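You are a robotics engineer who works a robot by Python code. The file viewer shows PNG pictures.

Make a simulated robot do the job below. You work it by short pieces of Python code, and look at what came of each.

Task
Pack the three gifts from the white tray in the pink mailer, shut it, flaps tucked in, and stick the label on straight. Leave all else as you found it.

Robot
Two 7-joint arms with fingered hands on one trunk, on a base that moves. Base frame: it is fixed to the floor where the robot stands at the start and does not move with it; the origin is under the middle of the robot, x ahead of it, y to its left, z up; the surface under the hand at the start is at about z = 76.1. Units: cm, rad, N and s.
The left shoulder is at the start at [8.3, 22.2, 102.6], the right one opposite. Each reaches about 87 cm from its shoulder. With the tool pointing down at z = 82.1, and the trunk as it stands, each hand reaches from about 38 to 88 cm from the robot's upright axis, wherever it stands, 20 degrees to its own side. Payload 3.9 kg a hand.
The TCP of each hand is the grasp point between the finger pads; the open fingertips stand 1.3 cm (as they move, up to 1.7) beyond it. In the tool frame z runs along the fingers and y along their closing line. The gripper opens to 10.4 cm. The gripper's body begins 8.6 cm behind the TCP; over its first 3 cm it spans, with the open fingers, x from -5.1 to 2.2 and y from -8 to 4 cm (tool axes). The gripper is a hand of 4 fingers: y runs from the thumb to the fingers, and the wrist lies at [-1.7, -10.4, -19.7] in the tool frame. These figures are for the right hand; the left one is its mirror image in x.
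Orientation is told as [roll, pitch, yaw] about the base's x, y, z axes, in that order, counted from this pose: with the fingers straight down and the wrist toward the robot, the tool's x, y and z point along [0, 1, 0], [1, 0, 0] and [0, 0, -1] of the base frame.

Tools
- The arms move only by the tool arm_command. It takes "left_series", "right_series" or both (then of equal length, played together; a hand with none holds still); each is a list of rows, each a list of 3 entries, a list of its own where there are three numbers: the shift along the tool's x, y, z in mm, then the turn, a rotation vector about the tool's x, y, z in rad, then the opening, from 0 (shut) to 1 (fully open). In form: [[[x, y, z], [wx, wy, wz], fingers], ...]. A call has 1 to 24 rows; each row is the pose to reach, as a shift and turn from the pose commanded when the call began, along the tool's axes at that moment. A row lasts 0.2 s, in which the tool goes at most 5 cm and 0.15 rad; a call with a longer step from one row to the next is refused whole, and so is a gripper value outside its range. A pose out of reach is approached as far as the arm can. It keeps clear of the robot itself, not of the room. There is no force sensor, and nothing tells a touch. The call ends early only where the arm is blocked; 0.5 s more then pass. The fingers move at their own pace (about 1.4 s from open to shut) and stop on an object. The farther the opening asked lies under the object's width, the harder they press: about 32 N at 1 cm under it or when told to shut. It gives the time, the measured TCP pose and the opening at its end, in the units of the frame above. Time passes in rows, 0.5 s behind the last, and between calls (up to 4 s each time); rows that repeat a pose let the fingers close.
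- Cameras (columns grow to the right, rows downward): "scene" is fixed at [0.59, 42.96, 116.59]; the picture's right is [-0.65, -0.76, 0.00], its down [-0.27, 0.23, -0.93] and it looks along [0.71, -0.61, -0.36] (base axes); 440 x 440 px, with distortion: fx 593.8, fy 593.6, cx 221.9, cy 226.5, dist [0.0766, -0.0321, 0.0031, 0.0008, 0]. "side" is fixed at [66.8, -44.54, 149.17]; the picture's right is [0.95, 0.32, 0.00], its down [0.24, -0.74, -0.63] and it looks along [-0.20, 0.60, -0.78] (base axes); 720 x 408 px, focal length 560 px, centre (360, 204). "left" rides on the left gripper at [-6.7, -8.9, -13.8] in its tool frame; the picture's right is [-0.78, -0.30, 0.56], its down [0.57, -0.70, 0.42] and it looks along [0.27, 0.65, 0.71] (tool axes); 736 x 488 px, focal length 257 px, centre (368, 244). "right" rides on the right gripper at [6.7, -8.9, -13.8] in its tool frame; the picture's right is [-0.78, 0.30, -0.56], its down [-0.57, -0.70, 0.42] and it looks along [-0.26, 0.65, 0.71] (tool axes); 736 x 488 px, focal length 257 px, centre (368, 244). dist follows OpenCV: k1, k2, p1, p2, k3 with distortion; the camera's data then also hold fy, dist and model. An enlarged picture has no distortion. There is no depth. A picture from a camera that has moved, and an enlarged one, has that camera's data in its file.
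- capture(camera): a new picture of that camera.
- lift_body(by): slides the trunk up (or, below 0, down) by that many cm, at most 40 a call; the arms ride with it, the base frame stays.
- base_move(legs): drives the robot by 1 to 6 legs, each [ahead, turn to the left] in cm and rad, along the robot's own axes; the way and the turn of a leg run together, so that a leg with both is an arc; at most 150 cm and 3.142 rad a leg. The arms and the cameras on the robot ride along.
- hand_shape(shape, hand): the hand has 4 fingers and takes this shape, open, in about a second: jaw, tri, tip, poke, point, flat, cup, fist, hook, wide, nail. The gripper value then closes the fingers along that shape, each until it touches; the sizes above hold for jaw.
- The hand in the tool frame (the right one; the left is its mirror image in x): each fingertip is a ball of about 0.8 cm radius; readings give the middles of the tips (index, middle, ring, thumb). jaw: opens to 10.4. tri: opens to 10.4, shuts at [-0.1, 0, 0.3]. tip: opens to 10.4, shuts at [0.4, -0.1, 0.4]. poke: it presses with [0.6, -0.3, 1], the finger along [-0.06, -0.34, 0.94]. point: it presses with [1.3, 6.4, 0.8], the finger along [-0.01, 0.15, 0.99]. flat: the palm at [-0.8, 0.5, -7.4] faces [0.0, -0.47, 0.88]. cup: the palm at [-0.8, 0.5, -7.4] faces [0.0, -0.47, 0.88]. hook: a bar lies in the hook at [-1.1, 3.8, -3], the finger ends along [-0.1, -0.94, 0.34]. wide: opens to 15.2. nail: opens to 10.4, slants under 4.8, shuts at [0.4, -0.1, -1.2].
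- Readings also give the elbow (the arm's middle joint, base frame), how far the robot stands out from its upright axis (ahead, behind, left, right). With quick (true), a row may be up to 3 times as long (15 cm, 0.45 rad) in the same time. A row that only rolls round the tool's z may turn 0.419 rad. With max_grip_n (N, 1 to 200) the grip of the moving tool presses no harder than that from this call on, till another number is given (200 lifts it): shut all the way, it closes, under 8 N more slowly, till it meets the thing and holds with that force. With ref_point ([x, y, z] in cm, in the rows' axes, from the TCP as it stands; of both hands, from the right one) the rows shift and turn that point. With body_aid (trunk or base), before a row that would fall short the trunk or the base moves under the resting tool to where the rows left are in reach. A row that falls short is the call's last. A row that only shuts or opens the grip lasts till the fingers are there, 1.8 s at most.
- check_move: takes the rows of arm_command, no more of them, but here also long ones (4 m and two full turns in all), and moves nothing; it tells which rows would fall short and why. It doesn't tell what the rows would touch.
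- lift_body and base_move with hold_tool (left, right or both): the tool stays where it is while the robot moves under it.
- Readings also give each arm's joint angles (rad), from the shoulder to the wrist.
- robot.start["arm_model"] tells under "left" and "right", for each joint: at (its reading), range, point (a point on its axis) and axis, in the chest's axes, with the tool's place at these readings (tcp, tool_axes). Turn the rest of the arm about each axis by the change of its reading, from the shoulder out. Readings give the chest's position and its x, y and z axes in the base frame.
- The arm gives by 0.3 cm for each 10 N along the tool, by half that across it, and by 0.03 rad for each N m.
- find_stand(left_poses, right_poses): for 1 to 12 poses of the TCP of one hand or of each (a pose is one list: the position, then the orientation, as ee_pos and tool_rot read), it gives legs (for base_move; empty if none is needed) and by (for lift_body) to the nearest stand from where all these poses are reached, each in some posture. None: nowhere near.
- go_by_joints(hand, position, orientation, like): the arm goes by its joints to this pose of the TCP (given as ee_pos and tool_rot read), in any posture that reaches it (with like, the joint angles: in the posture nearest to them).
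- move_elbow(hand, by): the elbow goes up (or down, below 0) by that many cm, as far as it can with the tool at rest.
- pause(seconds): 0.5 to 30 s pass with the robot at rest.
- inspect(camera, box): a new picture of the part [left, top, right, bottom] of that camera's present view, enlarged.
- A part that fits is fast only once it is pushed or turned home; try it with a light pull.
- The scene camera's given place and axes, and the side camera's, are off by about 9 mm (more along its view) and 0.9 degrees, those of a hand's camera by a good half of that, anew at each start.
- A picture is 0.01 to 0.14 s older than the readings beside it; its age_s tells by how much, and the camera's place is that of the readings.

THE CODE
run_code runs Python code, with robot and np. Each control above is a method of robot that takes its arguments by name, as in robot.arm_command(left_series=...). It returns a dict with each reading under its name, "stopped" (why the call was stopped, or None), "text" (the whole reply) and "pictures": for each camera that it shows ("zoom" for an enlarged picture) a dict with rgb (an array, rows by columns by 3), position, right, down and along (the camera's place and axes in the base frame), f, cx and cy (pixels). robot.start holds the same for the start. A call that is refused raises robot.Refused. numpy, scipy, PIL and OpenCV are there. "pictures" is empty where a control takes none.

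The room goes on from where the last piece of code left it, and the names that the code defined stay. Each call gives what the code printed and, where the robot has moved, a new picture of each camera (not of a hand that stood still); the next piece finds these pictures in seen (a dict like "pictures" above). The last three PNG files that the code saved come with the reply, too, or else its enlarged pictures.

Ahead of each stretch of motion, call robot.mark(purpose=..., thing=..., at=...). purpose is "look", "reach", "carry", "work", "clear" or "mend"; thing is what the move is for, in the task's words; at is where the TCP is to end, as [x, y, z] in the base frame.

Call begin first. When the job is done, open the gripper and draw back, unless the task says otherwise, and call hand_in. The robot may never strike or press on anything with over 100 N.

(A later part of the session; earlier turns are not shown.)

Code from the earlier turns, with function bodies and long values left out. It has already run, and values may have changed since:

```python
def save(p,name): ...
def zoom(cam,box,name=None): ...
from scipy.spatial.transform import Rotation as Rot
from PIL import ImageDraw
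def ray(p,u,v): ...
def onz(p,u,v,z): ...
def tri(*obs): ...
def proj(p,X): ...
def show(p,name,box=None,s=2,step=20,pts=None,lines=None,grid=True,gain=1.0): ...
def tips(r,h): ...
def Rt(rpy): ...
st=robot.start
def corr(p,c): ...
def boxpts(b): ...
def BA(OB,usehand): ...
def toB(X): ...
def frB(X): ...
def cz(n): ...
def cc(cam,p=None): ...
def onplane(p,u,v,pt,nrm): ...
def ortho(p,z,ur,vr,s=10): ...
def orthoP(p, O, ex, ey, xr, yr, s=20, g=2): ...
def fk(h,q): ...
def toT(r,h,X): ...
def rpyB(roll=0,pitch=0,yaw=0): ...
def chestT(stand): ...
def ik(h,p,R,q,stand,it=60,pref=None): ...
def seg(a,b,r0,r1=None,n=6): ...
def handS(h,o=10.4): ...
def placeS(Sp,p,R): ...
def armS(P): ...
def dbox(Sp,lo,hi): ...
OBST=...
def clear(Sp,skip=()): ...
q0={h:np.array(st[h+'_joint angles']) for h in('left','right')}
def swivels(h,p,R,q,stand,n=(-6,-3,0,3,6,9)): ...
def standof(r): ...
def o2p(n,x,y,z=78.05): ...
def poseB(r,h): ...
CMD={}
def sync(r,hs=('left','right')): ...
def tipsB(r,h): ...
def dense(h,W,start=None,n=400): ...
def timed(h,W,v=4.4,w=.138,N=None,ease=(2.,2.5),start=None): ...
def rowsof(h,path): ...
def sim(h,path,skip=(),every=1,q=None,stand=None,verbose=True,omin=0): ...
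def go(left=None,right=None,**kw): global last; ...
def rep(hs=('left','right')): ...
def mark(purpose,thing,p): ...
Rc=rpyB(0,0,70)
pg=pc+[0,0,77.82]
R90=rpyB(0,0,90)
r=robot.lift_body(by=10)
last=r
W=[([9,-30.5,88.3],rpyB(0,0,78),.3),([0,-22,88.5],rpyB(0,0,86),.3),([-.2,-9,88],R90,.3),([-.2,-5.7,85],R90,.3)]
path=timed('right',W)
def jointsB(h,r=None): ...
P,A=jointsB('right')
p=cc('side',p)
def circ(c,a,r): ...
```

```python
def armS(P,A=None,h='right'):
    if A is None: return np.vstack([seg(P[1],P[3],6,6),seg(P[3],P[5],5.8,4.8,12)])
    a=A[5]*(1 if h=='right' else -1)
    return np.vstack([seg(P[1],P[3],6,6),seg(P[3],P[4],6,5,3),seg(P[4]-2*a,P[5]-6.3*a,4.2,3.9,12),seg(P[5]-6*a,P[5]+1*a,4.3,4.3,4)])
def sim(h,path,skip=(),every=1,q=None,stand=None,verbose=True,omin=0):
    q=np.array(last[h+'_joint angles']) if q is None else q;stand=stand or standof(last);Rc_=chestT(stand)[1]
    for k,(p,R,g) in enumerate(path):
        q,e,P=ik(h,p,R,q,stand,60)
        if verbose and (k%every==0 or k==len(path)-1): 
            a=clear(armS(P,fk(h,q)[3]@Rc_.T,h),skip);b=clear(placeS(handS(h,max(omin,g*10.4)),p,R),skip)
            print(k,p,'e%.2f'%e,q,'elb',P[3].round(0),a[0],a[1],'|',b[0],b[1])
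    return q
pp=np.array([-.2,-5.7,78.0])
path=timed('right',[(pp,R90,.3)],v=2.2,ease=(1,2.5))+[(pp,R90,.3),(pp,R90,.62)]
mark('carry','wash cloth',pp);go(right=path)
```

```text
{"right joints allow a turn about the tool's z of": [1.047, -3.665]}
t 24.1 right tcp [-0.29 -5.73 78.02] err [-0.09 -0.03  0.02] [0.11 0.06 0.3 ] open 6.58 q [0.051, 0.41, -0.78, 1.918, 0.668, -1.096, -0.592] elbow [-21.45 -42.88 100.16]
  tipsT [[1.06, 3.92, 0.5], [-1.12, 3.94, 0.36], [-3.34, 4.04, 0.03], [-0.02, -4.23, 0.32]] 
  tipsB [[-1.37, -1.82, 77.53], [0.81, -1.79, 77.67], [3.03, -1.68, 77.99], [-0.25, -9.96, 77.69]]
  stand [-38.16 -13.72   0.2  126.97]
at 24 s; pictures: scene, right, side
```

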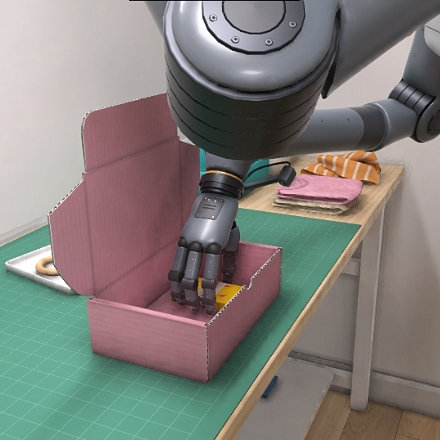

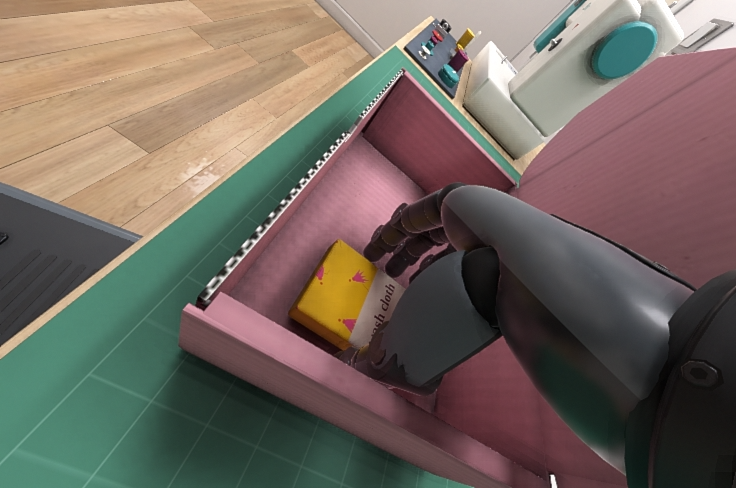

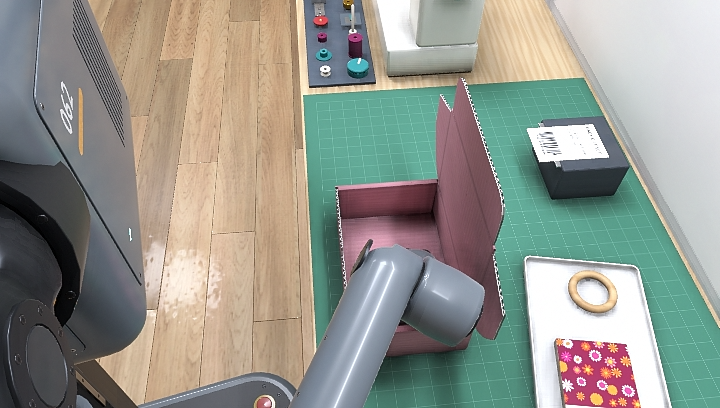

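```python
OBST['wings']=([7.7,-14.5,84],[8.05,14.5,98]);OBST['wtip']=([7.7,-17.7,86],[8.05,17.7,96.6])
def Rl(yaw,lean=0,pitch=0): return Rot.from_euler('z',yaw,degrees=True).as_matrix()@rpyB(lean,pitch,0)
cb=np.array([23.7,-19.6,77.6]);stand=standof(last)
for lean,pit,sh in[(0,0,0),(0,-2,2),(5,-2,2),(8,-2,2),(8,0,2.5),(12,0,2.5)]:
    R=Rl(-10.6,lean,pit);p=cb-sh*Rl(-10.6)[:,0]
    print(lean,pit,sh,'wrist',p+R@[-1.7,-10.4,-19.7],'tipz',(np.array(st['right_fingertips'])@R.T)[:,2])
    for z,q,P in swivels('right',p,R,np.array([.35,.36,-.65,1.58,.04,-1.14,1.02]),stand)[4::3]:
        print('     ',q,P[3],clear(armS(P,fk('right',q)[3]@chestT(stand)[1].T)),clear(placeS(handS('right'),p,R),('table',)))
print('ring')
for yw in (45,70):
    p=[28.15,-5.9,77.7];R=Rl(yw)
    for z,q,P in swivels('right',p,R,q0['right'],stand)[4::3]:
        print('     ',yw,q,P[3],clear(armS(P,fk('right',q)[3]@chestT(stand)[1].T)),clear(placeS(handS('right'),p,R),('table',)))
```

```text
0 0 0 wrist [ 13.16 -19.36  97.3 ] tipz [-0.35 -0.43  0.01 -0.05]
      [ 0.18 -0.06 -0.22  1.35 -0.46 -1.04  0.8 ] [-19.62 -30.13  99.06] ('wtip', np.float64(-3.5)) ('wtip', np.float64(0.2))
      [ 0.24  0.26 -0.55  1.4  -0.22 -1.12  1.08] [-16.16 -37.63 100.06] ('wtip', np.float64(-3.9)) ('wtip', np.float64(0.2))
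      [ 0.4   0.54 -0.88  1.46  0.01 -1.13  1.38] [-11.25 -43.2  103.92] ('wtip', np.float64(-3.6)) ('wtip', np.float64(0.2))
      [ 0.63  0.73 -1.25  1.51  0.2  -1.09  1.67] [ -6.05 -45.72 109.57] ('wtip', np.float64(-2.9)) ('wtip', np.float64(0.2))
      [ 0.92  0.82 -1.65  1.54  0.34 -1.01  1.95] [ -1.52 -45.14 115.7 ] ('wtip', np.float64(-1.3)) ('wtip', np.float64(0.2))
0 -2 2 wrist [ 12.13 -21.2   96.93] tipz [-0.15 -0.22  0.22 -0.26]
      [ 0.14  0.08 -0.33  1.42 -0.39 -1.04  0.89] [-19.95 -33.98  98.7 ] ('wtip', np.float64(-3.4)) ('wtip', np.float64(0.2))
      [ 0.19  0.29 -0.54  1.45 -0.25 -1.08  1.09] [-17.41 -39.07  99.85] ('wtip', np.float64(-3.8)) ('wtip', np.float64(0.2))
      [ 0.35  0.58 -0.87  1.5  -0.04 -1.11  1.4 ] [-12.41 -44.78 103.89] ('wtip', np.float64(-2.7)) ('wtip', np.float64(0.2))
      [ 0.59  0.78 -1.24  1.55  0.13 -1.08  1.7 ] [ -7.09 -47.32 109.59] ('wtip', np.float64(-0.9)) ('wtip', np.float64(0.2))
      [ 0.88  0.87 -1.64  1.58  0.26 -1.01  1.97] [ -2.43 -46.78 115.62] ('wtip', np.float64(0.3)) ('wtip', np.float64(0.2))
5 -2 2 wrist [ 11.82 -22.88  96.7 ] tipz [-0.04 -0.31 -0.09 -0.26]
      [ 0.1   0.08 -0.3   1.45 -0.33 -0.98  0.87] [-20.77 -34.4   98.53] ('wtip', np.float64(-3.2)) ('wtip', np.float64(1.2))
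      [ 0.15  0.3  -0.5   1.48 -0.2  -1.01  1.09] [-18.35 -39.69  99.68] ('wtip', np.float64(-2.9)) ('wtip', np.float64(1.2))
      [ 0.3   0.6  -0.83  1.53 -0.03 -1.02  1.42] [-13.42 -45.68 103.74] ('wtip', np.float64(-1.2)) ('wtip', np.float64(1.2))
      [ 0.54  0.81 -1.2   1.57  0.1  -0.99  1.73] [ -8.1  -48.42 109.42] ('wtip', np.float64(0.7)) ('wtip', np.float64(1.2))
      [ 0.83  0.9  -1.6   1.59  0.19 -0.93  2.03] [ -3.38 -48.09 115.32] ('wtip', np.float64(1.8)) ('wtip', np.float64(1.2))
8 -2 2 wrist [ 11.64 -23.88  96.5 ] tipz [ 0.02 -0.37 -0.27 -0.26]
      [ 0.09  0.09 -0.28  1.47 -0.28 -0.94  0.86] [-21.21 -34.65  98.44] ('wtip', np.float64(-2.7)) ('wtip', np.float64(1.9))
      [ 0.13  0.31 -0.48  1.5  -0.18 -0.97  1.09] [-18.89 -40.04  99.6 ] ('wtip', np.float64(-2.1)) ('wtip', np.float64(1.9))
      [ 0.28  0.61 -0.81  1.54 -0.03 -0.97  1.43] [-14.04 -46.16 103.66] ('wtip', np.float64(-0.3)) ('wtip', np.float64(1.9))
      [ 0.51  0.82 -1.18  1.57  0.08 -0.93  1.76] [ -8.73 -49.01 109.29] ('wtip', np.float64(1.6)) ('wtip', np.float64(1.9))
      [ 0.8   0.92 -1.58  1.59  0.15 -0.87  2.06] [ -4.   -48.81 115.09] ('wtip', np.float64(2.7)) ('wtip', np.float64(1.9))
8 0 2.5 wrist [ 12.2  -24.49  96.87] tipz [-0.18 -0.58 -0.48 -0.05]
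      [ 0.1   0.1  -0.27  1.48 -0.23 -0.98  0.83] [-20.83 -34.86  98.52] ('wtip', np.float64(-2.0)) ('wtip', np.float64(2.8))
      [ 0.14  0.32 -0.47  1.51 -0.12 -0.99  1.06] [-18.58 -40.26  99.74] ('wtip', np.float64(-1.5)) ('wtip', np.float64(2.8))
      [ 0.28  0.62 -0.8   1.55  0.03 -0.98  1.4 ] [-13.86 -46.42 103.89] ('wtip', np.float64(0.1)) ('wtip', np.float64(2.8))
      [ 0.51  0.84 -1.17  1.58  0.14 -0.93  1.72] [ -8.68 -49.29 109.58] ('wtip', np.float64(2.0)) ('wtip', np.float64(2.8))
      [ 0.8   0.94 -1.57  1.6   0.21 -0.85  2.02] [ -4.05 -49.12 115.39] ('wtip', np.float64(3.4)) ('wtip', np.float64(2.8))
12 0 2.5 wrist [ 11.96 -25.8   96.52] tipz [-0.1  -0.65 -0.72 -0.05]
      [ 0.08  0.1  -0.25  1.5  -0.17 -0.93  0.81] [-21.37 -35.23  98.43] ('wtip', np.float64(-1.1)) ('wtip', np.float64(3.8))
      [ 0.11  0.33 -0.45  1.52 -0.08 -0.93  1.05] [-19.26 -40.71  99.65] ('wtip', np.float64(-0.5)) ('wtip', np.float64(3.8))
      [ 0.25  0.63 -0.77  1.56  0.04 -0.91  1.41] [-14.66 -46.98 103.78] ('wtip', np.float64(1.2)) ('wtip', np.float64(3.8))
      [ 0.47  0.85 -1.13  1.58  0.12 -0.85  1.75] [ -9.54 -49.97 109.38] ('wtip', np.float64(3.2)) ('wtip', np.float64(3.8))
      [ 0.76  0.96 -1.53  1.6   0.15 -0.78  2.07] [ -4.92 -49.98 115.02] ('wtip', np.float64(4.5)) ('wtip', np.float64(3.8))
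ring
      45 [ 0.57  0.03 -0.35  0.99  0.37 -0.85 -0.21] [ -9.28 -28.7  103.96] ('wings', np.float64(-2.2)) ('lid', np.float64(6.4))
      45 [ 0.61  0.19 -0.62  1.02  0.53 -0.78 -0.03] [ -7.41 -32.02 104.87] ('wtip', np.float64(-1.4)) ('lid', np.float64(6.4))
      45 [ 0.75  0.39 -1.02  1.07  0.73 -0.64  0.24] [ -3.94 -35.58 108.16] ('wtip', np.float64(-0.5)) ('lid', np.float64(6.4))
      45 [ 0.94  0.5  -1.43  1.1   0.86 -0.47  0.54] [ -0.6  -36.59 112.78] ('wtip', np.float64(0.9)) ('lid', np.float64(6.4))
      45 [ 1.15  0.52 -1.83  1.1   0.87 -0.28  0.88] [  1.72 -35.31 117.17] ('wtip', np.float64(2.0)) ('lid', np.float64(6.4))
      70 [ 0.74 -0.   -0.14  0.75  0.66 -1.   -0.91] [ -5.85 -26.57 107.39] ('wings', np.float64(1.9)) ('wings', np.float64(8.3))
      70 [ 0.76  0.18 -0.55  0.82  1.   -0.89 -0.76] [ -4.28 -30.41 107.98] ('wtip', np.float64(3.0)) ('wings', np.float64(8.3))
      70 [ 0.87  0.34 -0.96  0.87  1.33 -0.73 -0.65] [ -1.87 -33.09 110.62] ('wtip', np.float64(4.8)) ('wings', np.float64(8.3))
      70 [ 1.03  0.43 -1.35  0.88  1.7  -0.56 -0.63] [  0.52 -33.47 114.44] ('lid', np.float64(6.5)) ('wings', np.float64(8.3))
      70 [ 1.19  0.41 -1.68  0.84  2.14 -0.45 -0.76] [  1.97 -31.68 117.78] ('lid', np.float64(6.6)) ('wings', np.float64(8.3))
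at 24 s; pictures: none, as the robot has not moved
```

```python
Rb=Rl(-10.6,10,-2);pb=np.array([23.72,-19.55,77.62])-2.0*Rl(-10.6)[:,0]
print(pb,(np.array(st['right_fingertips'])@Rb.T+pb))
W=[([-.2,-6,86],R90,.62),([-.2,-19,88.5],rpyB(0,0,82),.7),([9,-29,89],Rl(52,3),.85),([20,-26,89],Rl(15,8,-1),1),(pb+[0,0,9],Rb,1)]
path=timed('right',W)
q=sim('right',path,every=2)
print(len(path))
q=sim('right',timed('right',[(pb,Rb,1)],start=path[-1]),q=q,skip=('table',))
```

```text
[ 23.35 -21.52  77.62] [[ 29.32 -21.39  77.68]
 [ 29.07 -23.59  77.22]
 [ 28.54 -26.    77.23]
 [ 17.45 -20.42  77.36]]
0 [-0.2 -5.7 79.1] e0.00 [ 0.05  0.41 -0.78  1.95  0.66 -1.12 -0.57] elb [-21. -43. 100.] wtip 1.4 | wr 0.7
2 [-0.2  -6.53 86.53] e0.00 [ 0.07  0.45 -0.71  2.15  0.69 -1.3  -0.47] elb [-20. -44. 100.] lid 3.8 | wr 1.9
4 [ -0.2  -15.13  88.17] e0.00 [-0.11  0.62 -0.52  2.33  0.8  -1.29 -0.51] elb [-25. -50. 102.] wtip 10.9 | wings 2.8
6 [  1.52 -23.47  88.76] e0.00 [-0.3   0.7  -0.26  2.39  0.91 -1.24 -0.52] elb [-29. -53. 105.] wtip 17.1 | wtip 1.8
8 [  6.84 -28.34  88.98] e0.00 [-0.28  0.67 -0.12  2.28  0.91 -1.22 -0.39] elb [-29. -53. 104.] wtip 18.4 | wtip 4.9
10 [ 12.03 -28.72  89.  ] e0.00 [-0.18  0.59 -0.13  2.17  0.75 -1.21 -0.15] elb [-26. -50. 103.] wtip 16.4 | wtip 8.7
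12 [ 17.05 -27.38  89.  ] e0.00 [-0.05  0.49 -0.17  2.05  0.54 -1.2   0.11] elb [-23. -47. 101.] wtip 13.3 | wtip 9.6
14 [ 20.63 -25.55  88.93] e0.00 [ 0.03  0.36 -0.21  1.94  0.27 -1.2   0.38] elb [-21. -43. 100.] wtip 9.8 | wtip 7.0
16 [ 22.83 -22.81  87.43] e0.00 [ 0.08  0.2  -0.26  1.81 -0.04 -1.19  0.68] elb [-21. -38.  99.] wtip 4.8 | wings 5.8
18 [ 23.35 -21.52  86.62] e0.00 [ 0.1   0.14 -0.28  1.74 -0.18 -1.18  0.81] elb [-20. -36.  99.] wtip 2.7 | lid 5.4
19
0 [ 23.35 -21.52  85.82] e0.00 [ 0.1   0.14 -0.28  1.72 -0.18 -1.16  0.81] elb [-21. -36.  99.] wtip 1.9 | wings 5.0
1 [ 23.35 -21.52  83.41] e0.00 [ 0.09  0.14 -0.29  1.66 -0.19 -1.09  0.83] elb [-21. -36.  99.] wtip -0.3 | wtip 4.2
2 [ 23.35 -21.52  80.19] e0.00 [ 0.08  0.13 -0.3   1.57 -0.22 -1.    0.86] elb [-21. -36.  99.] wtip -2.3 | wtip 2.8
3 [ 23.35 -21.52  78.26] e0.00 [ 0.08  0.13 -0.3   1.51 -0.23 -0.94  0.88] elb [-21. -36.  98.] wtip -2.3 | wtip 2.4
4 [ 23.35 -21.52  77.62] e0.00 [ 0.08  0.13 -0.3   1.49 -0.24 -0.92  0.89] elb [-21. -36.  98.] wtip -2.2 | wtip 2.4
at 24 s; pictures: none, as the robot has not moved
```

```python
W=[([-.2,-6,86],R90,.62),([-.8,-19.5,88.5],rpyB(0,0,82),.7),([9,-30.5,89],Rl(52,3),.85),([20,-26.5,89.5],Rl(15,8,-1),1),(pb+[0,0,10.5],Rb,1)]
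path=timed('right',W)
mark('reach','drool bandana',pb+[0,0,10.5])
if go(right=path):
    last=robot.move_elbow(hand='right',by=13);rep(['right'])
    q=sim('right',timed('right',[(pb,Rb,1)]),skip=('table',))
```

```text
{"right joints allow a turn about the tool's z of": [1.92, -4.014]}
t 28.5 right tcp [ 23.13 -21.55  88.16] err [-0.22 -0.03  0.04] [ 0.13 -0.09  0.01] open 10.08 q [0.113, 0.202, -0.314, 1.785, -0.138, -1.222, 0.85] elbow [-19.96 -37.54  98.95]
  tipsT [[1.23, 5.77, 0.29], [-1.24, 6.04, 0.42], [-3.5, 6.04, 0.14], [0.02, -5.96, 0.07]] 
  tipsB [[29.03, -21.37, 88.3], [28.87, -23.79, 87.75], [28.46, -26.02, 87.62], [17.28, -20.42, 87.88]]
  stand [-38.17 -13.69   0.2  126.97]
t 30.1 right tcp [ 23.29 -21.48  88.1 ] err [-0.06  0.04 -0.02] [ 0.01 -0.07 -0.11] open 10.09 q [0.499, 0.969, -1.011, 1.881, 0.234, -1.101, 1.642] elbow [ -8.88 -52.18 112.24]
  tipsT [[1.23, 5.77, 0.29], [-1.24, 6.04, 0.42], [-3.5, 6.04, 0.14], [0.02, -5.96, 0.07]] 
  tipsB [[29.19, -21.31, 88.24], [29.03, -23.73, 87.69], [28.61, -25.97, 87.57], [17.45, -20.34, 87.82]]
  stand [-38.13 -13.72   0.2  127.01]
0 [ 23.35 -21.52  87.18] e0.00 [ 0.5   0.95 -1.02  1.86  0.22 -1.09  1.64] elb [ -9. -52. 112.] wtip 3.6 | lid 5.4
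1 [ 23.35 -21.52  84.37] e0.00 [ 0.48  0.91 -1.05  1.78  0.17 -1.03  1.66] elb [ -9. -51. 111.] wtip 2.1 | wings 4.5
2 [ 23.35 -21.52  80.62] e0.00 [ 0.46  0.85 -1.08  1.67  0.11 -0.96  1.69] elb [-10. -50. 109.] wtip 1.8 | wtip 2.9
3 [ 23.35 -21.52  78.37] e0.00 [ 0.45  0.82 -1.09  1.6   0.07 -0.92  1.71] elb [-10. -49. 109.] wtip 1.9 | wtip 2.5
4 [ 23.35 -21.52  77.62] e0.00 [ 0.45  0.8  -1.1   1.57  0.06 -0.9   1.72] elb [-10. -49. 108.] wtip 1.9 | wtip 2.4
at 30 s; pictures: scene, right, side
```

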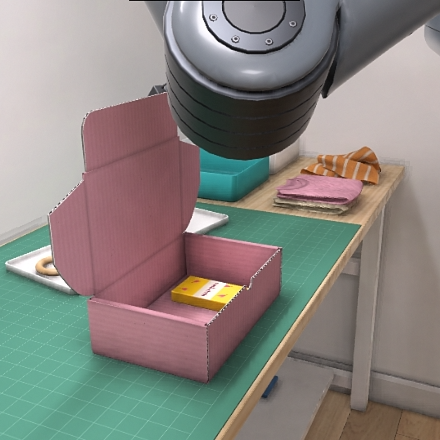

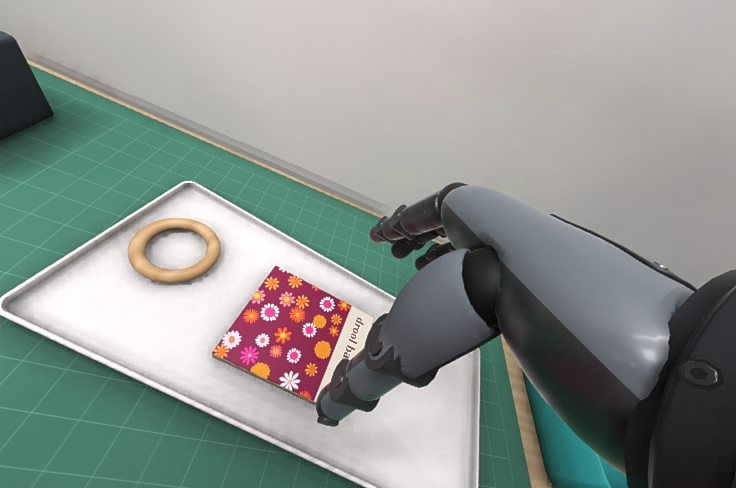

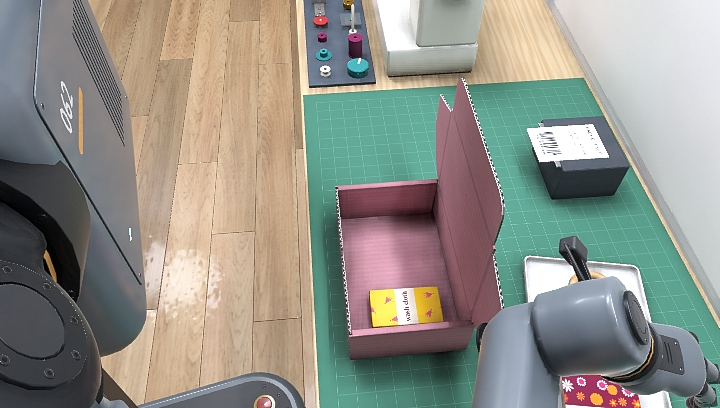

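```python
p=cc('right',zoom('right',[110,190,420,440]))
im=ortho(p,77.7,(14,34),(-28,-1),40)
d=ImageDraw.Draw(im)
for t in np.array(last['right_fingertips'])@Rb.T+pb:
    x,y=(-1-t[1])*40,(34-t[0])*40;d.ellipse([x-32,y-32,x+32,y+32],outline=(0,0,255))
im.save('a.png')
ortho(cc('side',zoom('side',[330,230,490,370])),78.0,(-9,9),(-14,4),40).save('b.png')
```

```text
at 30 s; pictures: a.png, b.png
```

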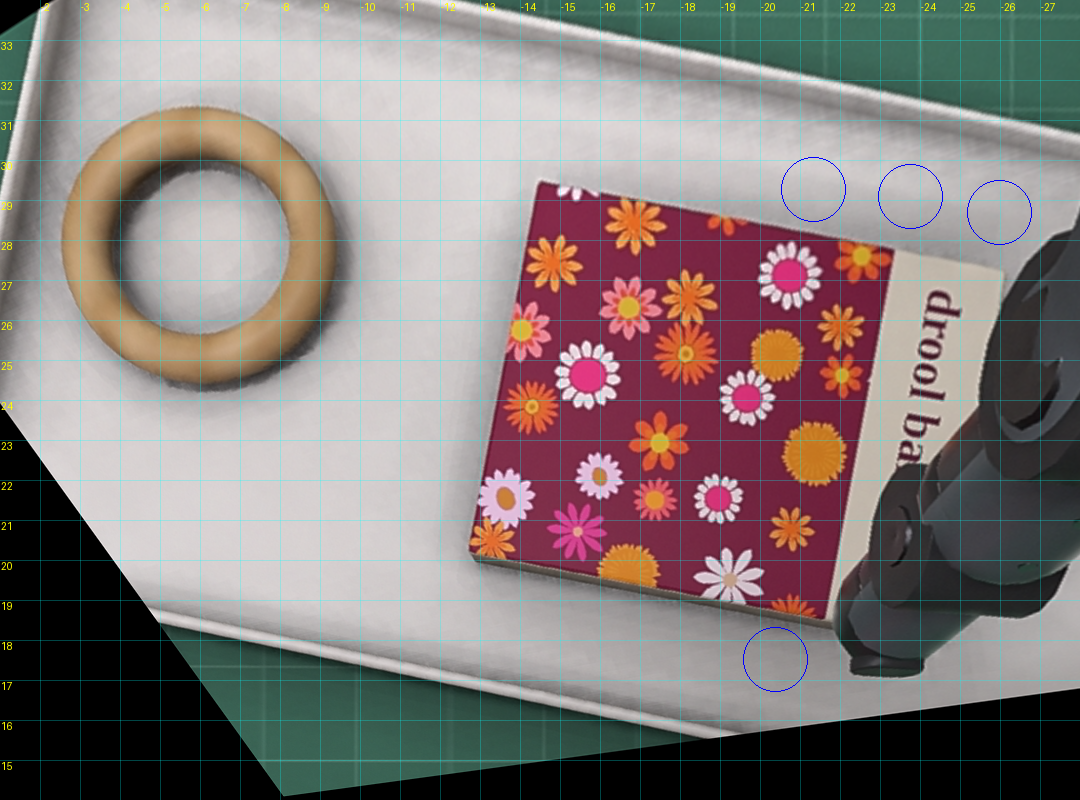

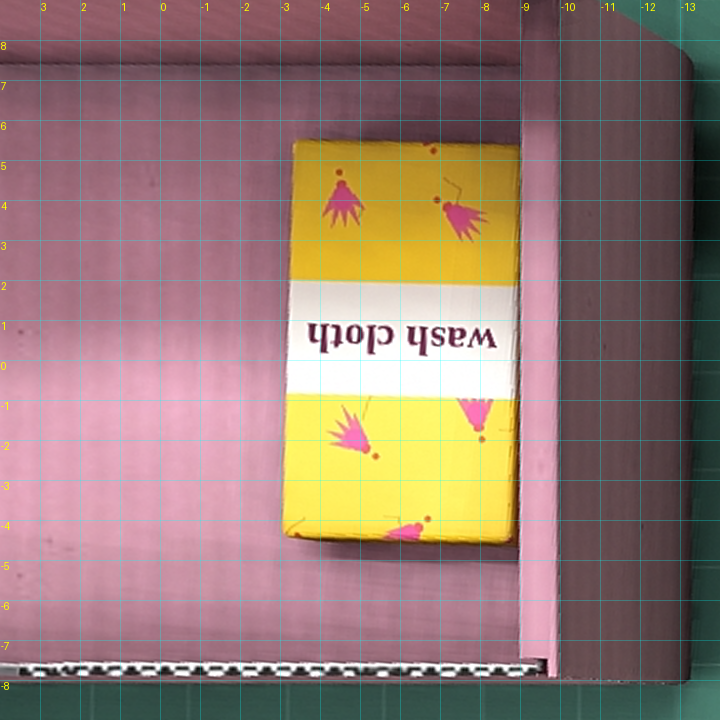

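```python
pb=np.array([23.75,-19.5,77.62])-1.9*Rl(-10.6)[:,0]
path=timed('right',[(pb,Rb,1)],v=2.6,ease=(1,3))+[(pb,Rb,1),(pb,Rb,.7)]
mark('reach','drool bandana',pb);go(right=path,max_grip_n=10)
```

```text
{"right joints allow a turn about the tool's z of": [2.269, -2.443]}
t 32.4 right tcp [ 23.22 -21.19  77.78] err [-0.18  0.17  0.16] [-0.09 -0.34  0.06] open 9.32 q [0.44, 0.791, -1.087, 1.567, 0.044, -0.906, 1.714] elbow [-10.11 -48.9  108.16]
  tipsT [[1.32, 5.44, 0.4], [-1.1, 5.43, 0.41], [-3.4, 5.22, -0.03], [0.08, -5.74, 0.24]] 
  tipsB [[28.82, -20.84, 77.84], [28.4, -23.18, 77.41], [27.76, -25.45, 77.44], [17.62, -20.03, 77.32]]
  stand [-38.27 -13.62   0.2  127.19]
at 32 s; pictures: scene, right, side
```

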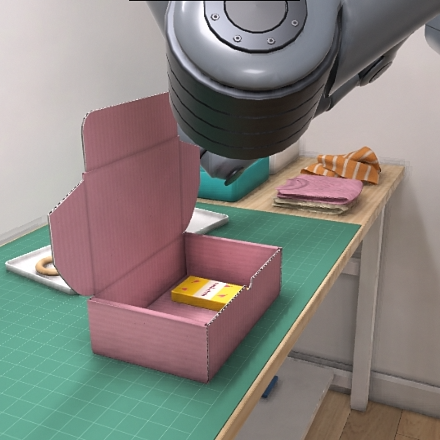

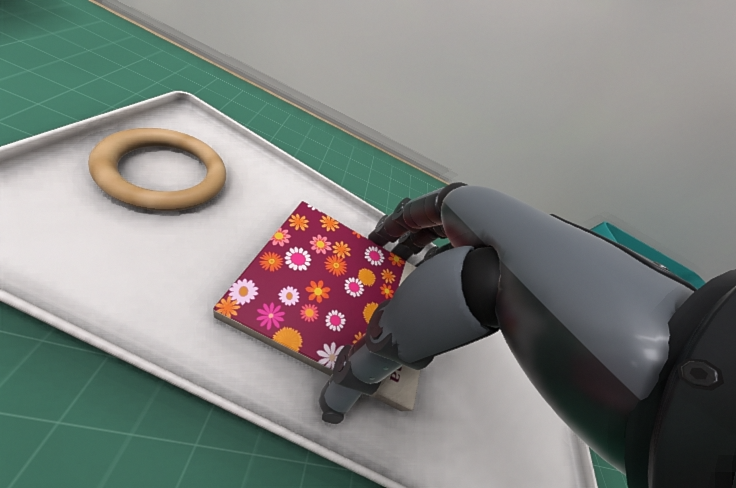

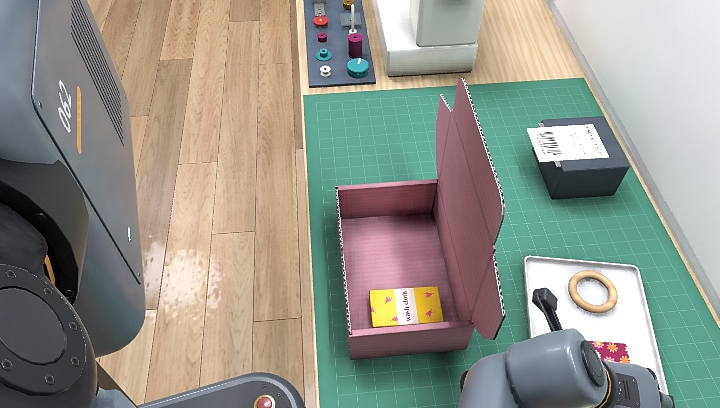

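```python
Rb2=Rl(0,10,-2);pb2=np.array([.15,1.6,77.8])
stand=list(standof(last));stand[3]+=9
W=[([14,-26,87],Rl(-5,10,-2),.7),([4,-26,87],Rl(2,10,-2),.7),([-1.2,-18,87],Rb2,.7),([-.8,-5,87],Rb2,.7),(pb2+[0,0,7.5],Rb2,.7)]
path=timed('right',W,start=(pb+[0,0,9],Rb,.7),v=4)
q=sim('right',path,stand=stand,omin=9.4)
q=sim('right',timed('right',[(pb2,Rb2,.7)],start=path[-1]),q=q,stand=stand,omin=9.9,skip=('table',))
mark('carry','drool bandana',pb2+[0,0,7.5])
last=robot.lift_body(by=9)
for h in CMD: CMD[h][0]=CMD[h][0]+[0,0,9]
rep(['right'])
```

```text
0 [ 22.62 -21.98  86.67] e0.00 [ 0.42  0.82 -1.09  1.59  0.04 -0.89  1.71] elb [-11. -50. 117.] wtip 4.1 | wings 4.9
1 [ 20.22 -23.72  86.81] e0.00 [ 0.35  0.89 -1.08  1.68  0.01 -0.88  1.73] elb [-12. -52. 118.] wtip 6.6 | wtip 3.9
2 [ 16.7  -25.52  86.96] e0.00 [ 0.26  0.99 -1.07  1.8  -0.05 -0.85  1.75] elb [-15. -54. 119.] wtip 10.1 | wtip 3.5
3 [ 12.8 -26.   87. ] e0.00 [ 0.18  1.05 -1.07  1.9  -0.13 -0.84  1.78] elb [-17. -56. 120.] wtip 12.5 | wtip 5.2
4 [  8.83 -26.    87.  ] e0.00 [ 0.1   1.1  -1.08  1.98 -0.23 -0.82  1.81] elb [-19. -57. 121.] wtip 14.5 | wtip 7.6
5 [  4.87 -26.    87.  ] e0.00 [ 0.01  1.14 -1.09  2.04 -0.33 -0.81  1.83] elb [-20. -58. 122.] wtip 16.8 | wtip 6.4
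6 [  1.48 -24.36  87.  ] e0.00 [-0.04  1.11 -1.12  2.09 -0.41 -0.89  1.85] elb [-22. -58. 121.] wtip 18.2 | wtip 4.5
7 [ -0.52 -20.96  87.  ] e0.00 [-0.04  1.   -1.17  2.1  -0.45 -1.    1.83] elb [-22. -56. 118.] wtip 18.2 | wtip 2.5
8 [ -1.2  -17.09  87.  ] e0.00 [ 0.    0.87 -1.21  2.07 -0.46 -1.1   1.8 ] elb [-22. -54. 115.] wtip 17.7 | wtip 2.5
9 [ -1.13 -13.13  87.  ] e0.00 [ 0.05  0.74 -1.24  2.01 -0.45 -1.17  1.76] elb [-21. -51. 113.] lid 16.0 | wr 2.2
10 [-1.   -9.17 87.  ] e0.00 [ 0.1   0.62 -1.27  1.94 -0.44 -1.23  1.74] elb [-20. -47. 111.] lid 15.0 | wr 2.2
11 [-0.81 -5.21 87.  ] e0.00 [ 0.15  0.49 -1.29  1.85 -0.43 -1.28  1.73] elb [-19. -44. 110.] lid 14.5 | lid 2.1
12 [-0.38 -1.35 86.34] e0.00 [ 0.2   0.37 -1.3   1.73 -0.41 -1.29  1.74] elb [-19. -40. 109.] lid 14.1 | lid 1.7
13 [ 0.01  0.87 85.56] e0.00 [ 0.24  0.29 -1.31  1.63 -0.41 -1.28  1.75] elb [-18. -38. 109.] lid 13.7 | lid 1.3
14 [ 0.15  1.6  85.3 ] e0.00 [ 0.25  0.27 -1.31  1.6  -0.41 -1.27  1.75] elb [-18. -37. 109.] lid 13.6 | lid 1.2
0 [ 0.15  1.6  84.26] e0.00 [ 0.25  0.26 -1.31  1.56 -0.41 -1.25  1.77] elb [-18. -37. 109.] front 12.9 | lid 0.9
1 [ 0.15  1.6  81.13] e0.00 [ 0.25  0.24 -1.33  1.45 -0.44 -1.17  1.83] elb [-18. -36. 108.] front 10.2 | lid 0.9
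2 [ 0.15  1.6  78.63] e0.00 [ 0.25  0.21 -1.35  1.35 -0.46 -1.11  1.89] elb [-18. -35. 108.] front 8.0 | lid 0.9
3 [ 0.15  1.6  77.8 ] e0.00 [ 0.26  0.2  -1.36  1.31 -0.46 -1.09  1.9 ] elb [-18. -35. 108.] front 7.4 | lid 0.9
t 34.1 right tcp [ 23.27 -21.25  86.57] err [-0.13  0.12 -0.05] [ 0.09  0.04 -0.11] open 9.44 q [0.452, 0.803, -1.108, 1.571, 0.052, -0.902, 1.731] elbow [ -9.93 -48.86 117.47]
  tipsT [[1.19, 5.32, 0.39], [-1.1, 5.43, 0.41], [-3.4, 5.41, 0.02], [0.01, -5.54, 0.26]] 
  tipsB [[28.73, -21.02, 86.58], [28.44, -23.26, 86.16], [27.99, -25.54, 86.14], [17.85, -20.17, 86.13]]
  stand [-38.25 -13.69   0.2  135.99]
at 34 s; pictures: scene, right, left, side
```

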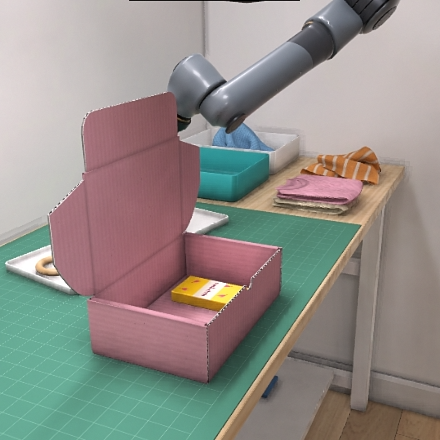

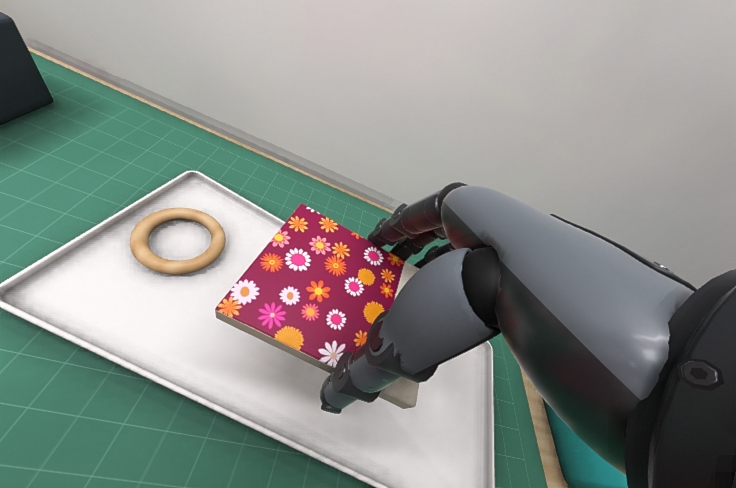

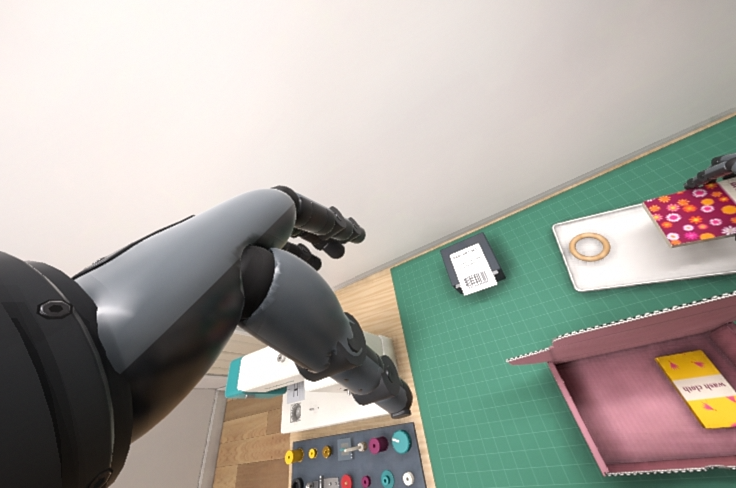

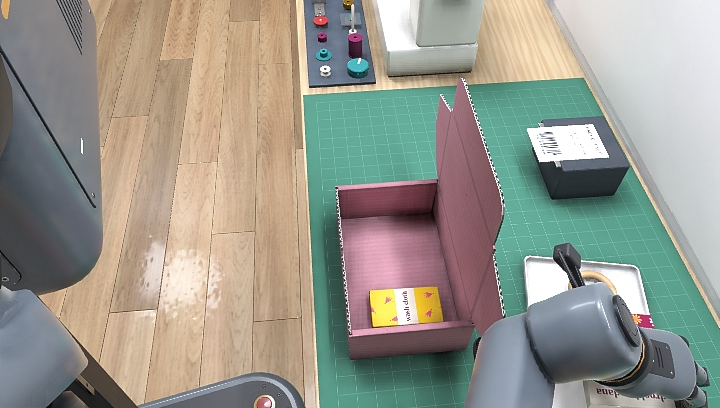

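```python
W=[([14,-26.3,87],Rl(-5,10,-2),.7),([4,-26.5,87.3],Rl(0,10,-2),.7),([-1.2,-18,87.3],Rb2,.7),([-.8,-5,87],Rb2,.7),(pb2+[0,0,6.5],Rb2,.7)]
path=timed('right',W,v=3.6)
go(right=path)
p=cc('left',zoom('left',[530,300,736,488]))
ortho(p,CMD['right'][0][2]+.1,(-10,10),(-14,14),36).save('a.png')
```

```text
{"right joints allow a turn about the tool's z of": [0.698, -4.363]}
t 37.9 right tcp [-0.    1.79 84.48] err [-0.15  0.19  0.18] [0.14 0.05 0.18] open 9.1 q [0.251, 0.262, -1.321, 1.573, -0.407, -1.257, 1.773] elbow [-17.57 -36.78 108.35]
  tipsT [[1.19, 5.32, 0.39], [-1.1, 5.43, 0.41], [-3.35, 5.37, 0.16], [-0.07, -5.4, 0.28]] 
  tipsB [[5.32, 3.05, 84.49], [5.45, 0.8, 84.07], [5.4, -1.46, 83.92], [-5.39, 1.75, 84.01]]
  stand [-38.21 -13.57   0.2  136.2 ]
at 38 s; pictures: scene, right, side, a.png
```

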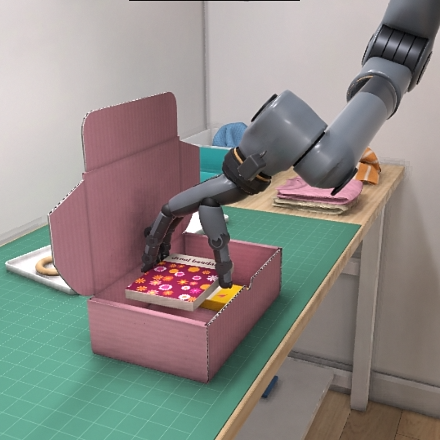

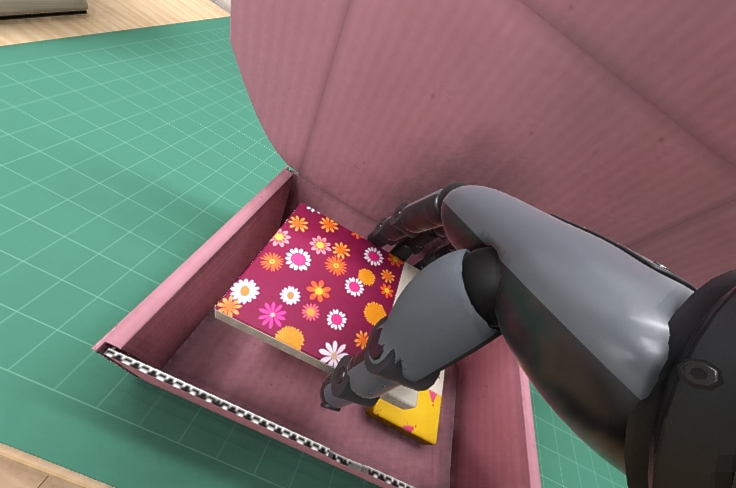

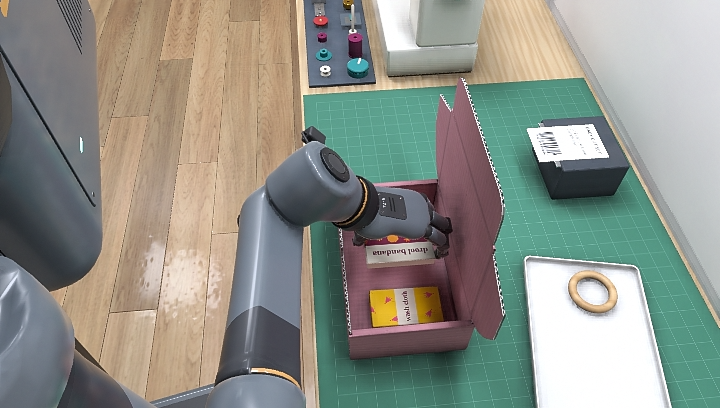

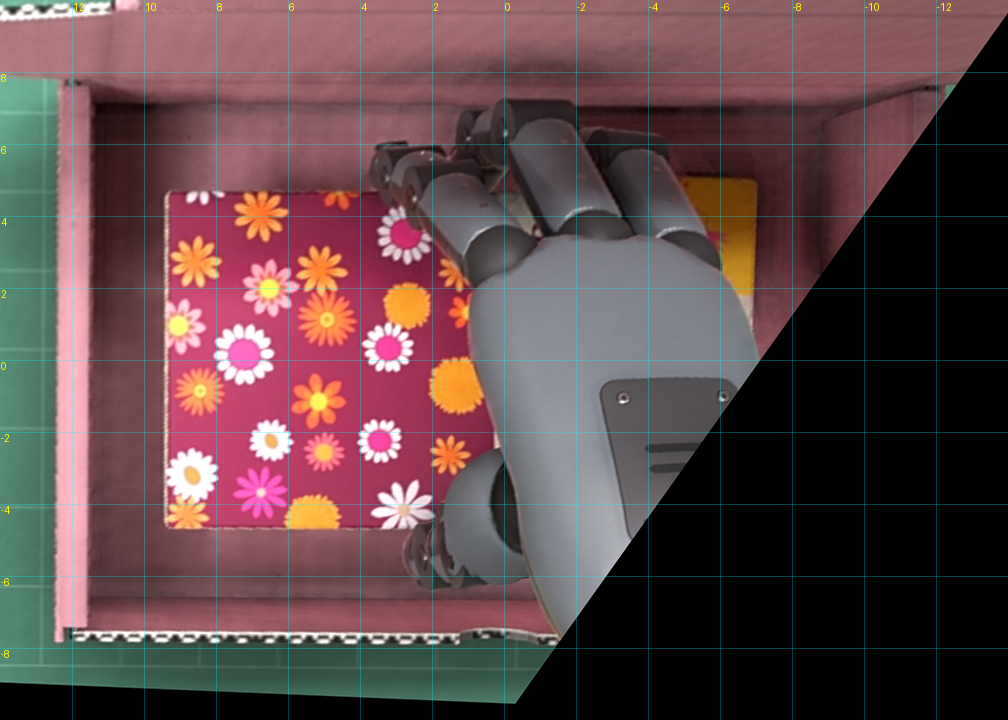

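```python
pb2=np.array([-.1,1.55,77.78])
path=timed('right',[(pb2+[0,0,4],Rb2,.7),(pb2,Rb2,.7)],v=2.2,ease=(1,2.5))+[(pb2,Rb2,.7),(pb2,Rb2,.97)]
mark('carry','drool bandana',pb2);go(right=path)
```

```text
{"right joints allow a turn about the tool's z of": [0.524, -3.491]}
t 44.2 right tcp [-0.25  1.76 77.77] err [-0.15  0.21 -0.01] [0.26 0.05 0.18] open 9.32 q [0.253, 0.202, -1.365, 1.321, -0.464, -1.1, 1.906] elbow [-18.45 -35.12 108.28]
  tipsT [[1.13, 5.71, 0.3], [-1.14, 5.85, 0.35], [-3.47, 5.74, 0.13], [-0.02, -5.86, 0.18]] 
  tipsB [[5.46, 2.94, 77.87], [5.62, 0.72, 77.42], [5.53, -1.62, 77.22], [-6.1, 1.75, 77.39]]
  stand [-38.21 -13.57   0.2  136.15]
at 44 s; pictures: scene, right, side
```

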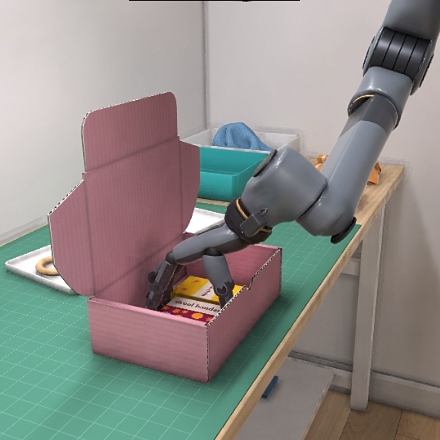

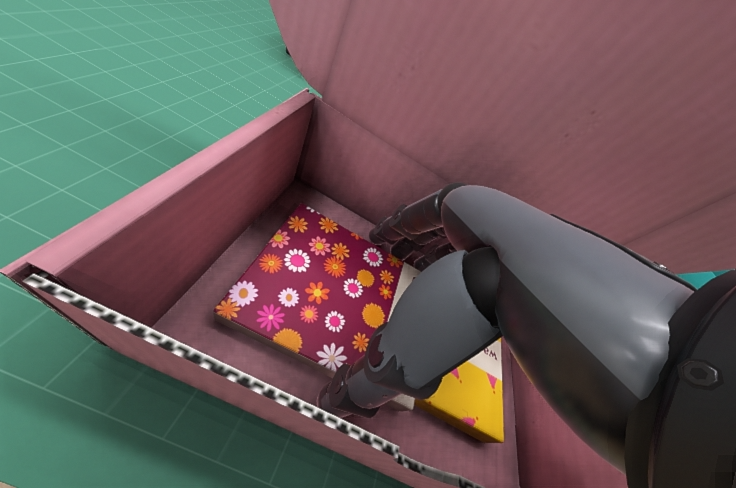

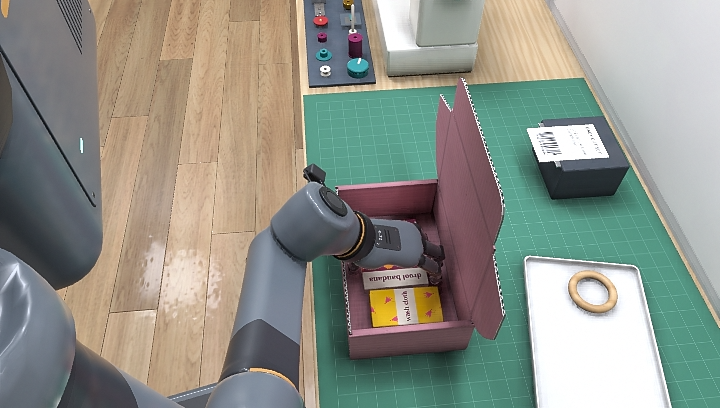

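```python
Rr=Rl(70,0,-1);ring=np.array([28.12,-5.9,0]);pr_=ring-2.85*Rl(70)[:,1]+[0,0,77.62]
W=[(pb2+[0,0,4],Rb2,.97),([-.8,-2,87],Rl(0,9,-2),.97),([-1.2,-18,89],Rl(18,6,-2),.97),([7,-28,90],Rl(42,3,-1),.97),([20,-22,92],Rl(63,0,-1),.97),(pr_+[0,0,15.5],Rr,.97)]
path=timed('right',W);print(len(path))
q=sim('right',path,every=2)
stand=list(standof(last));stand[3]-=9
q=sim('right',timed('right',[(pr_,Rr,.3)],start=(pr_+[0,0,6.5],Rr,.97)),q=q,stand=stand,skip=('table',))
print(robot.check_move(right_series=rowsof('right',path))['text'])
```

```text
19
0 [-0.1   1.55 78.84] e0.00 [ 0.25  0.22 -1.36  1.36 -0.46 -1.12  1.89] elb [-18. -36. 108.] front 8.3 | front 0.8
2 [-0.56 -0.33 85.74] e0.00 [ 0.22  0.33 -1.31  1.68 -0.42 -1.3   1.75] elb [-18. -39. 109.] lid 14.3 | front 1.3
4 [-1.05 -8.24 88.16] e0.00 [ 0.14  0.62 -1.29  1.97 -0.39 -1.26  1.65] elb [-19. -47. 111.] lid 14.6 | lid 1.8
6 [ -1.2  -16.7   88.87] e0.01 [ 0.09  0.98 -1.26  2.15 -0.36 -0.99  1.58] elb [-19. -55. 118.] lid 17.3 | wtip 1.6
8 [  1.68 -24.43  89.49] e0.00 [ 0.13  1.31 -1.21  2.17 -0.26 -0.6   1.48] elb [-18. -60. 126.] wtip 19.2 | wtip 2.3
10 [  8.29 -27.88  90.18] e0.00 [ 0.44  1.42 -1.38  2.03  0.04 -0.27  1.18] elb [-14. -60. 131.] wtip 19.7 | wtip 5.4
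12 [ 16.03 -24.79  91.37] e0.00 [ 1.03  1.29 -1.85  1.84  0.46 -0.1   0.86] elb [ -5. -54. 134.] wtip 17.2 | wtip 8.4
14 [ 22.38 -19.35  92.37] e0.00 [ 1.4   0.99 -2.22  1.58  0.69  0.12  0.85] elb [  1. -46. 137.] wtip 15.3 | wtip 10.8
16 [ 26.23 -11.84  92.97] e0.01 [ 1.52  0.68 -2.39  1.31  0.77  0.28  1.01] elb [  4. -37. 137.] lid 14.1 | lid 9.2
18 [27.15 -8.58 93.12] e0.00 [ 1.54  0.56 -2.43  1.21  0.8   0.31  1.08] elb [  4. -34. 137.] lid 13.0 | lid 8.3
0 [27.15 -8.58 83.78] e0.00 [ 1.53  0.56 -2.43  1.2   0.8   0.31  1.08] elb [  4. -34. 127.] wtip 9.8 | wings 7.3
1 [27.15 -8.58 82.77] e0.00 [ 1.5   0.54 -2.42  1.17  0.8   0.32  1.07] elb [  4. -33. 126.] wtip 9.5 | wtip 7.2
2 [27.15 -8.58 81.41] e0.00 [ 1.46  0.52 -2.42  1.12  0.81  0.32  1.06] elb [  4. -33. 125.] wtip 9.1 | wtip 7.2
3 [27.15 -8.58 80.06] e0.00 [ 1.43  0.49 -2.42  1.07  0.82  0.34  1.06] elb [  4. -33. 124.] wtip 8.6 | wtip 7.2
4 [27.15 -8.58 78.7 ] e0.00 [ 1.39  0.46 -2.43  1.01  0.82  0.35  1.06] elb [  3. -32. 123.] wtip 8.2 | wtip 7.2
5 [27.15 -8.58 77.89] e0.00 [ 1.37  0.44 -2.43  0.98  0.83  0.36  1.06] elb [  3. -32. 122.] wtip 7.9 | wtip 7.2
6 [27.15 -8.58 77.62] e0.00 [ 1.36  0.44 -2.44  0.96  0.83  0.37  1.06] elb [  3. -32. 121.] wtip 7.8 | wtip 7.2
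every row is in reach
right fingertips at the last pose, as now bent (base frame): [[84.3, 8.0, 93.0], [86.6, 8.3, 92.9], [89.0, 8.5, 93.2], [86.5, -3.5, 93.0]]
at 46 s; pictures: scene, side
```

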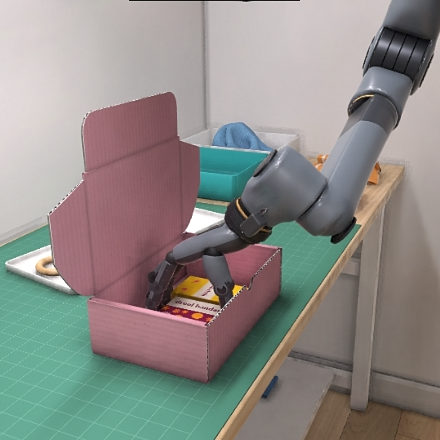

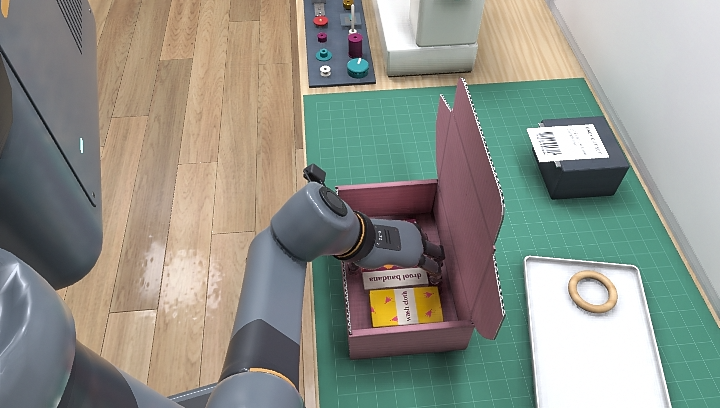

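```python
W=[(pb2+[0,0,4],Rb2,.97),([-.8,-2,87],Rl(0,9,-2),.97),([-1.8,-18,89],Rl(18,6,-2),.97),([7,-28.5,90],Rl(42,3,-1),.97),([20,-22,92],Rl(63,0,-1),.97),(pr_+[0,0,15.5],Rr,.97)]
path=timed('right',W)
mark('reach','wooden ring',pr_+[0,0,6.5])
if go(right=path):
    stand=list(standof(last));stand[3]-=9
    q=sim('right',timed('right',[(pr_,Rr,.3)],start=(pr_+[0,0,6.5],Rr,.97)),stand=stand,skip=('table',),every=3)
```

```text
{"right joints allow a turn about the tool's z of": [2.443, -0.524]}
t 50.8 right tcp [27.05 -8.66 93.18] err [-0.1  -0.08  0.06] [ 0.28  0.02 -0.21] open 9.32 q [1.504, 0.599, -2.361, 1.199, 0.634, 0.298, 1.194] elbow [  3.8  -34.83 136.09]
  tipsT [[1.13, 5.71, 0.3], [-1.14, 5.85, 0.35], [-3.47, 5.74, 0.13], [-0.02, -5.86, 0.18]] 
  tipsB [[27.96, -2.9, 93.01], [30.14, -3.55, 92.96], [32.29, -4.47, 93.17], [25.04, -14.16, 92.87]]
  stand [-38.21 -13.73   0.2  135.92]
0 [27.15 -8.58 83.78] e0.00 [ 1.5   0.59 -2.37  1.18  0.64  0.31  1.2 ] elb [  4. -35. 127.] wtip 10.4 | wings 7.3
3 [27.15 -8.58 80.06] e0.00 [ 1.4   0.52 -2.36  1.05  0.65  0.33  1.16] elb [  3. -34. 123.] wtip 9.2 | wtip 7.2
6 [27.15 -8.58 77.62] e0.00 [ 1.33  0.46 -2.36  0.94  0.67  0.36  1.15] elb [  3. -33. 121.] wtip 8.4 | wtip 7.2
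at 51 s; pictures: scene, right, side
```

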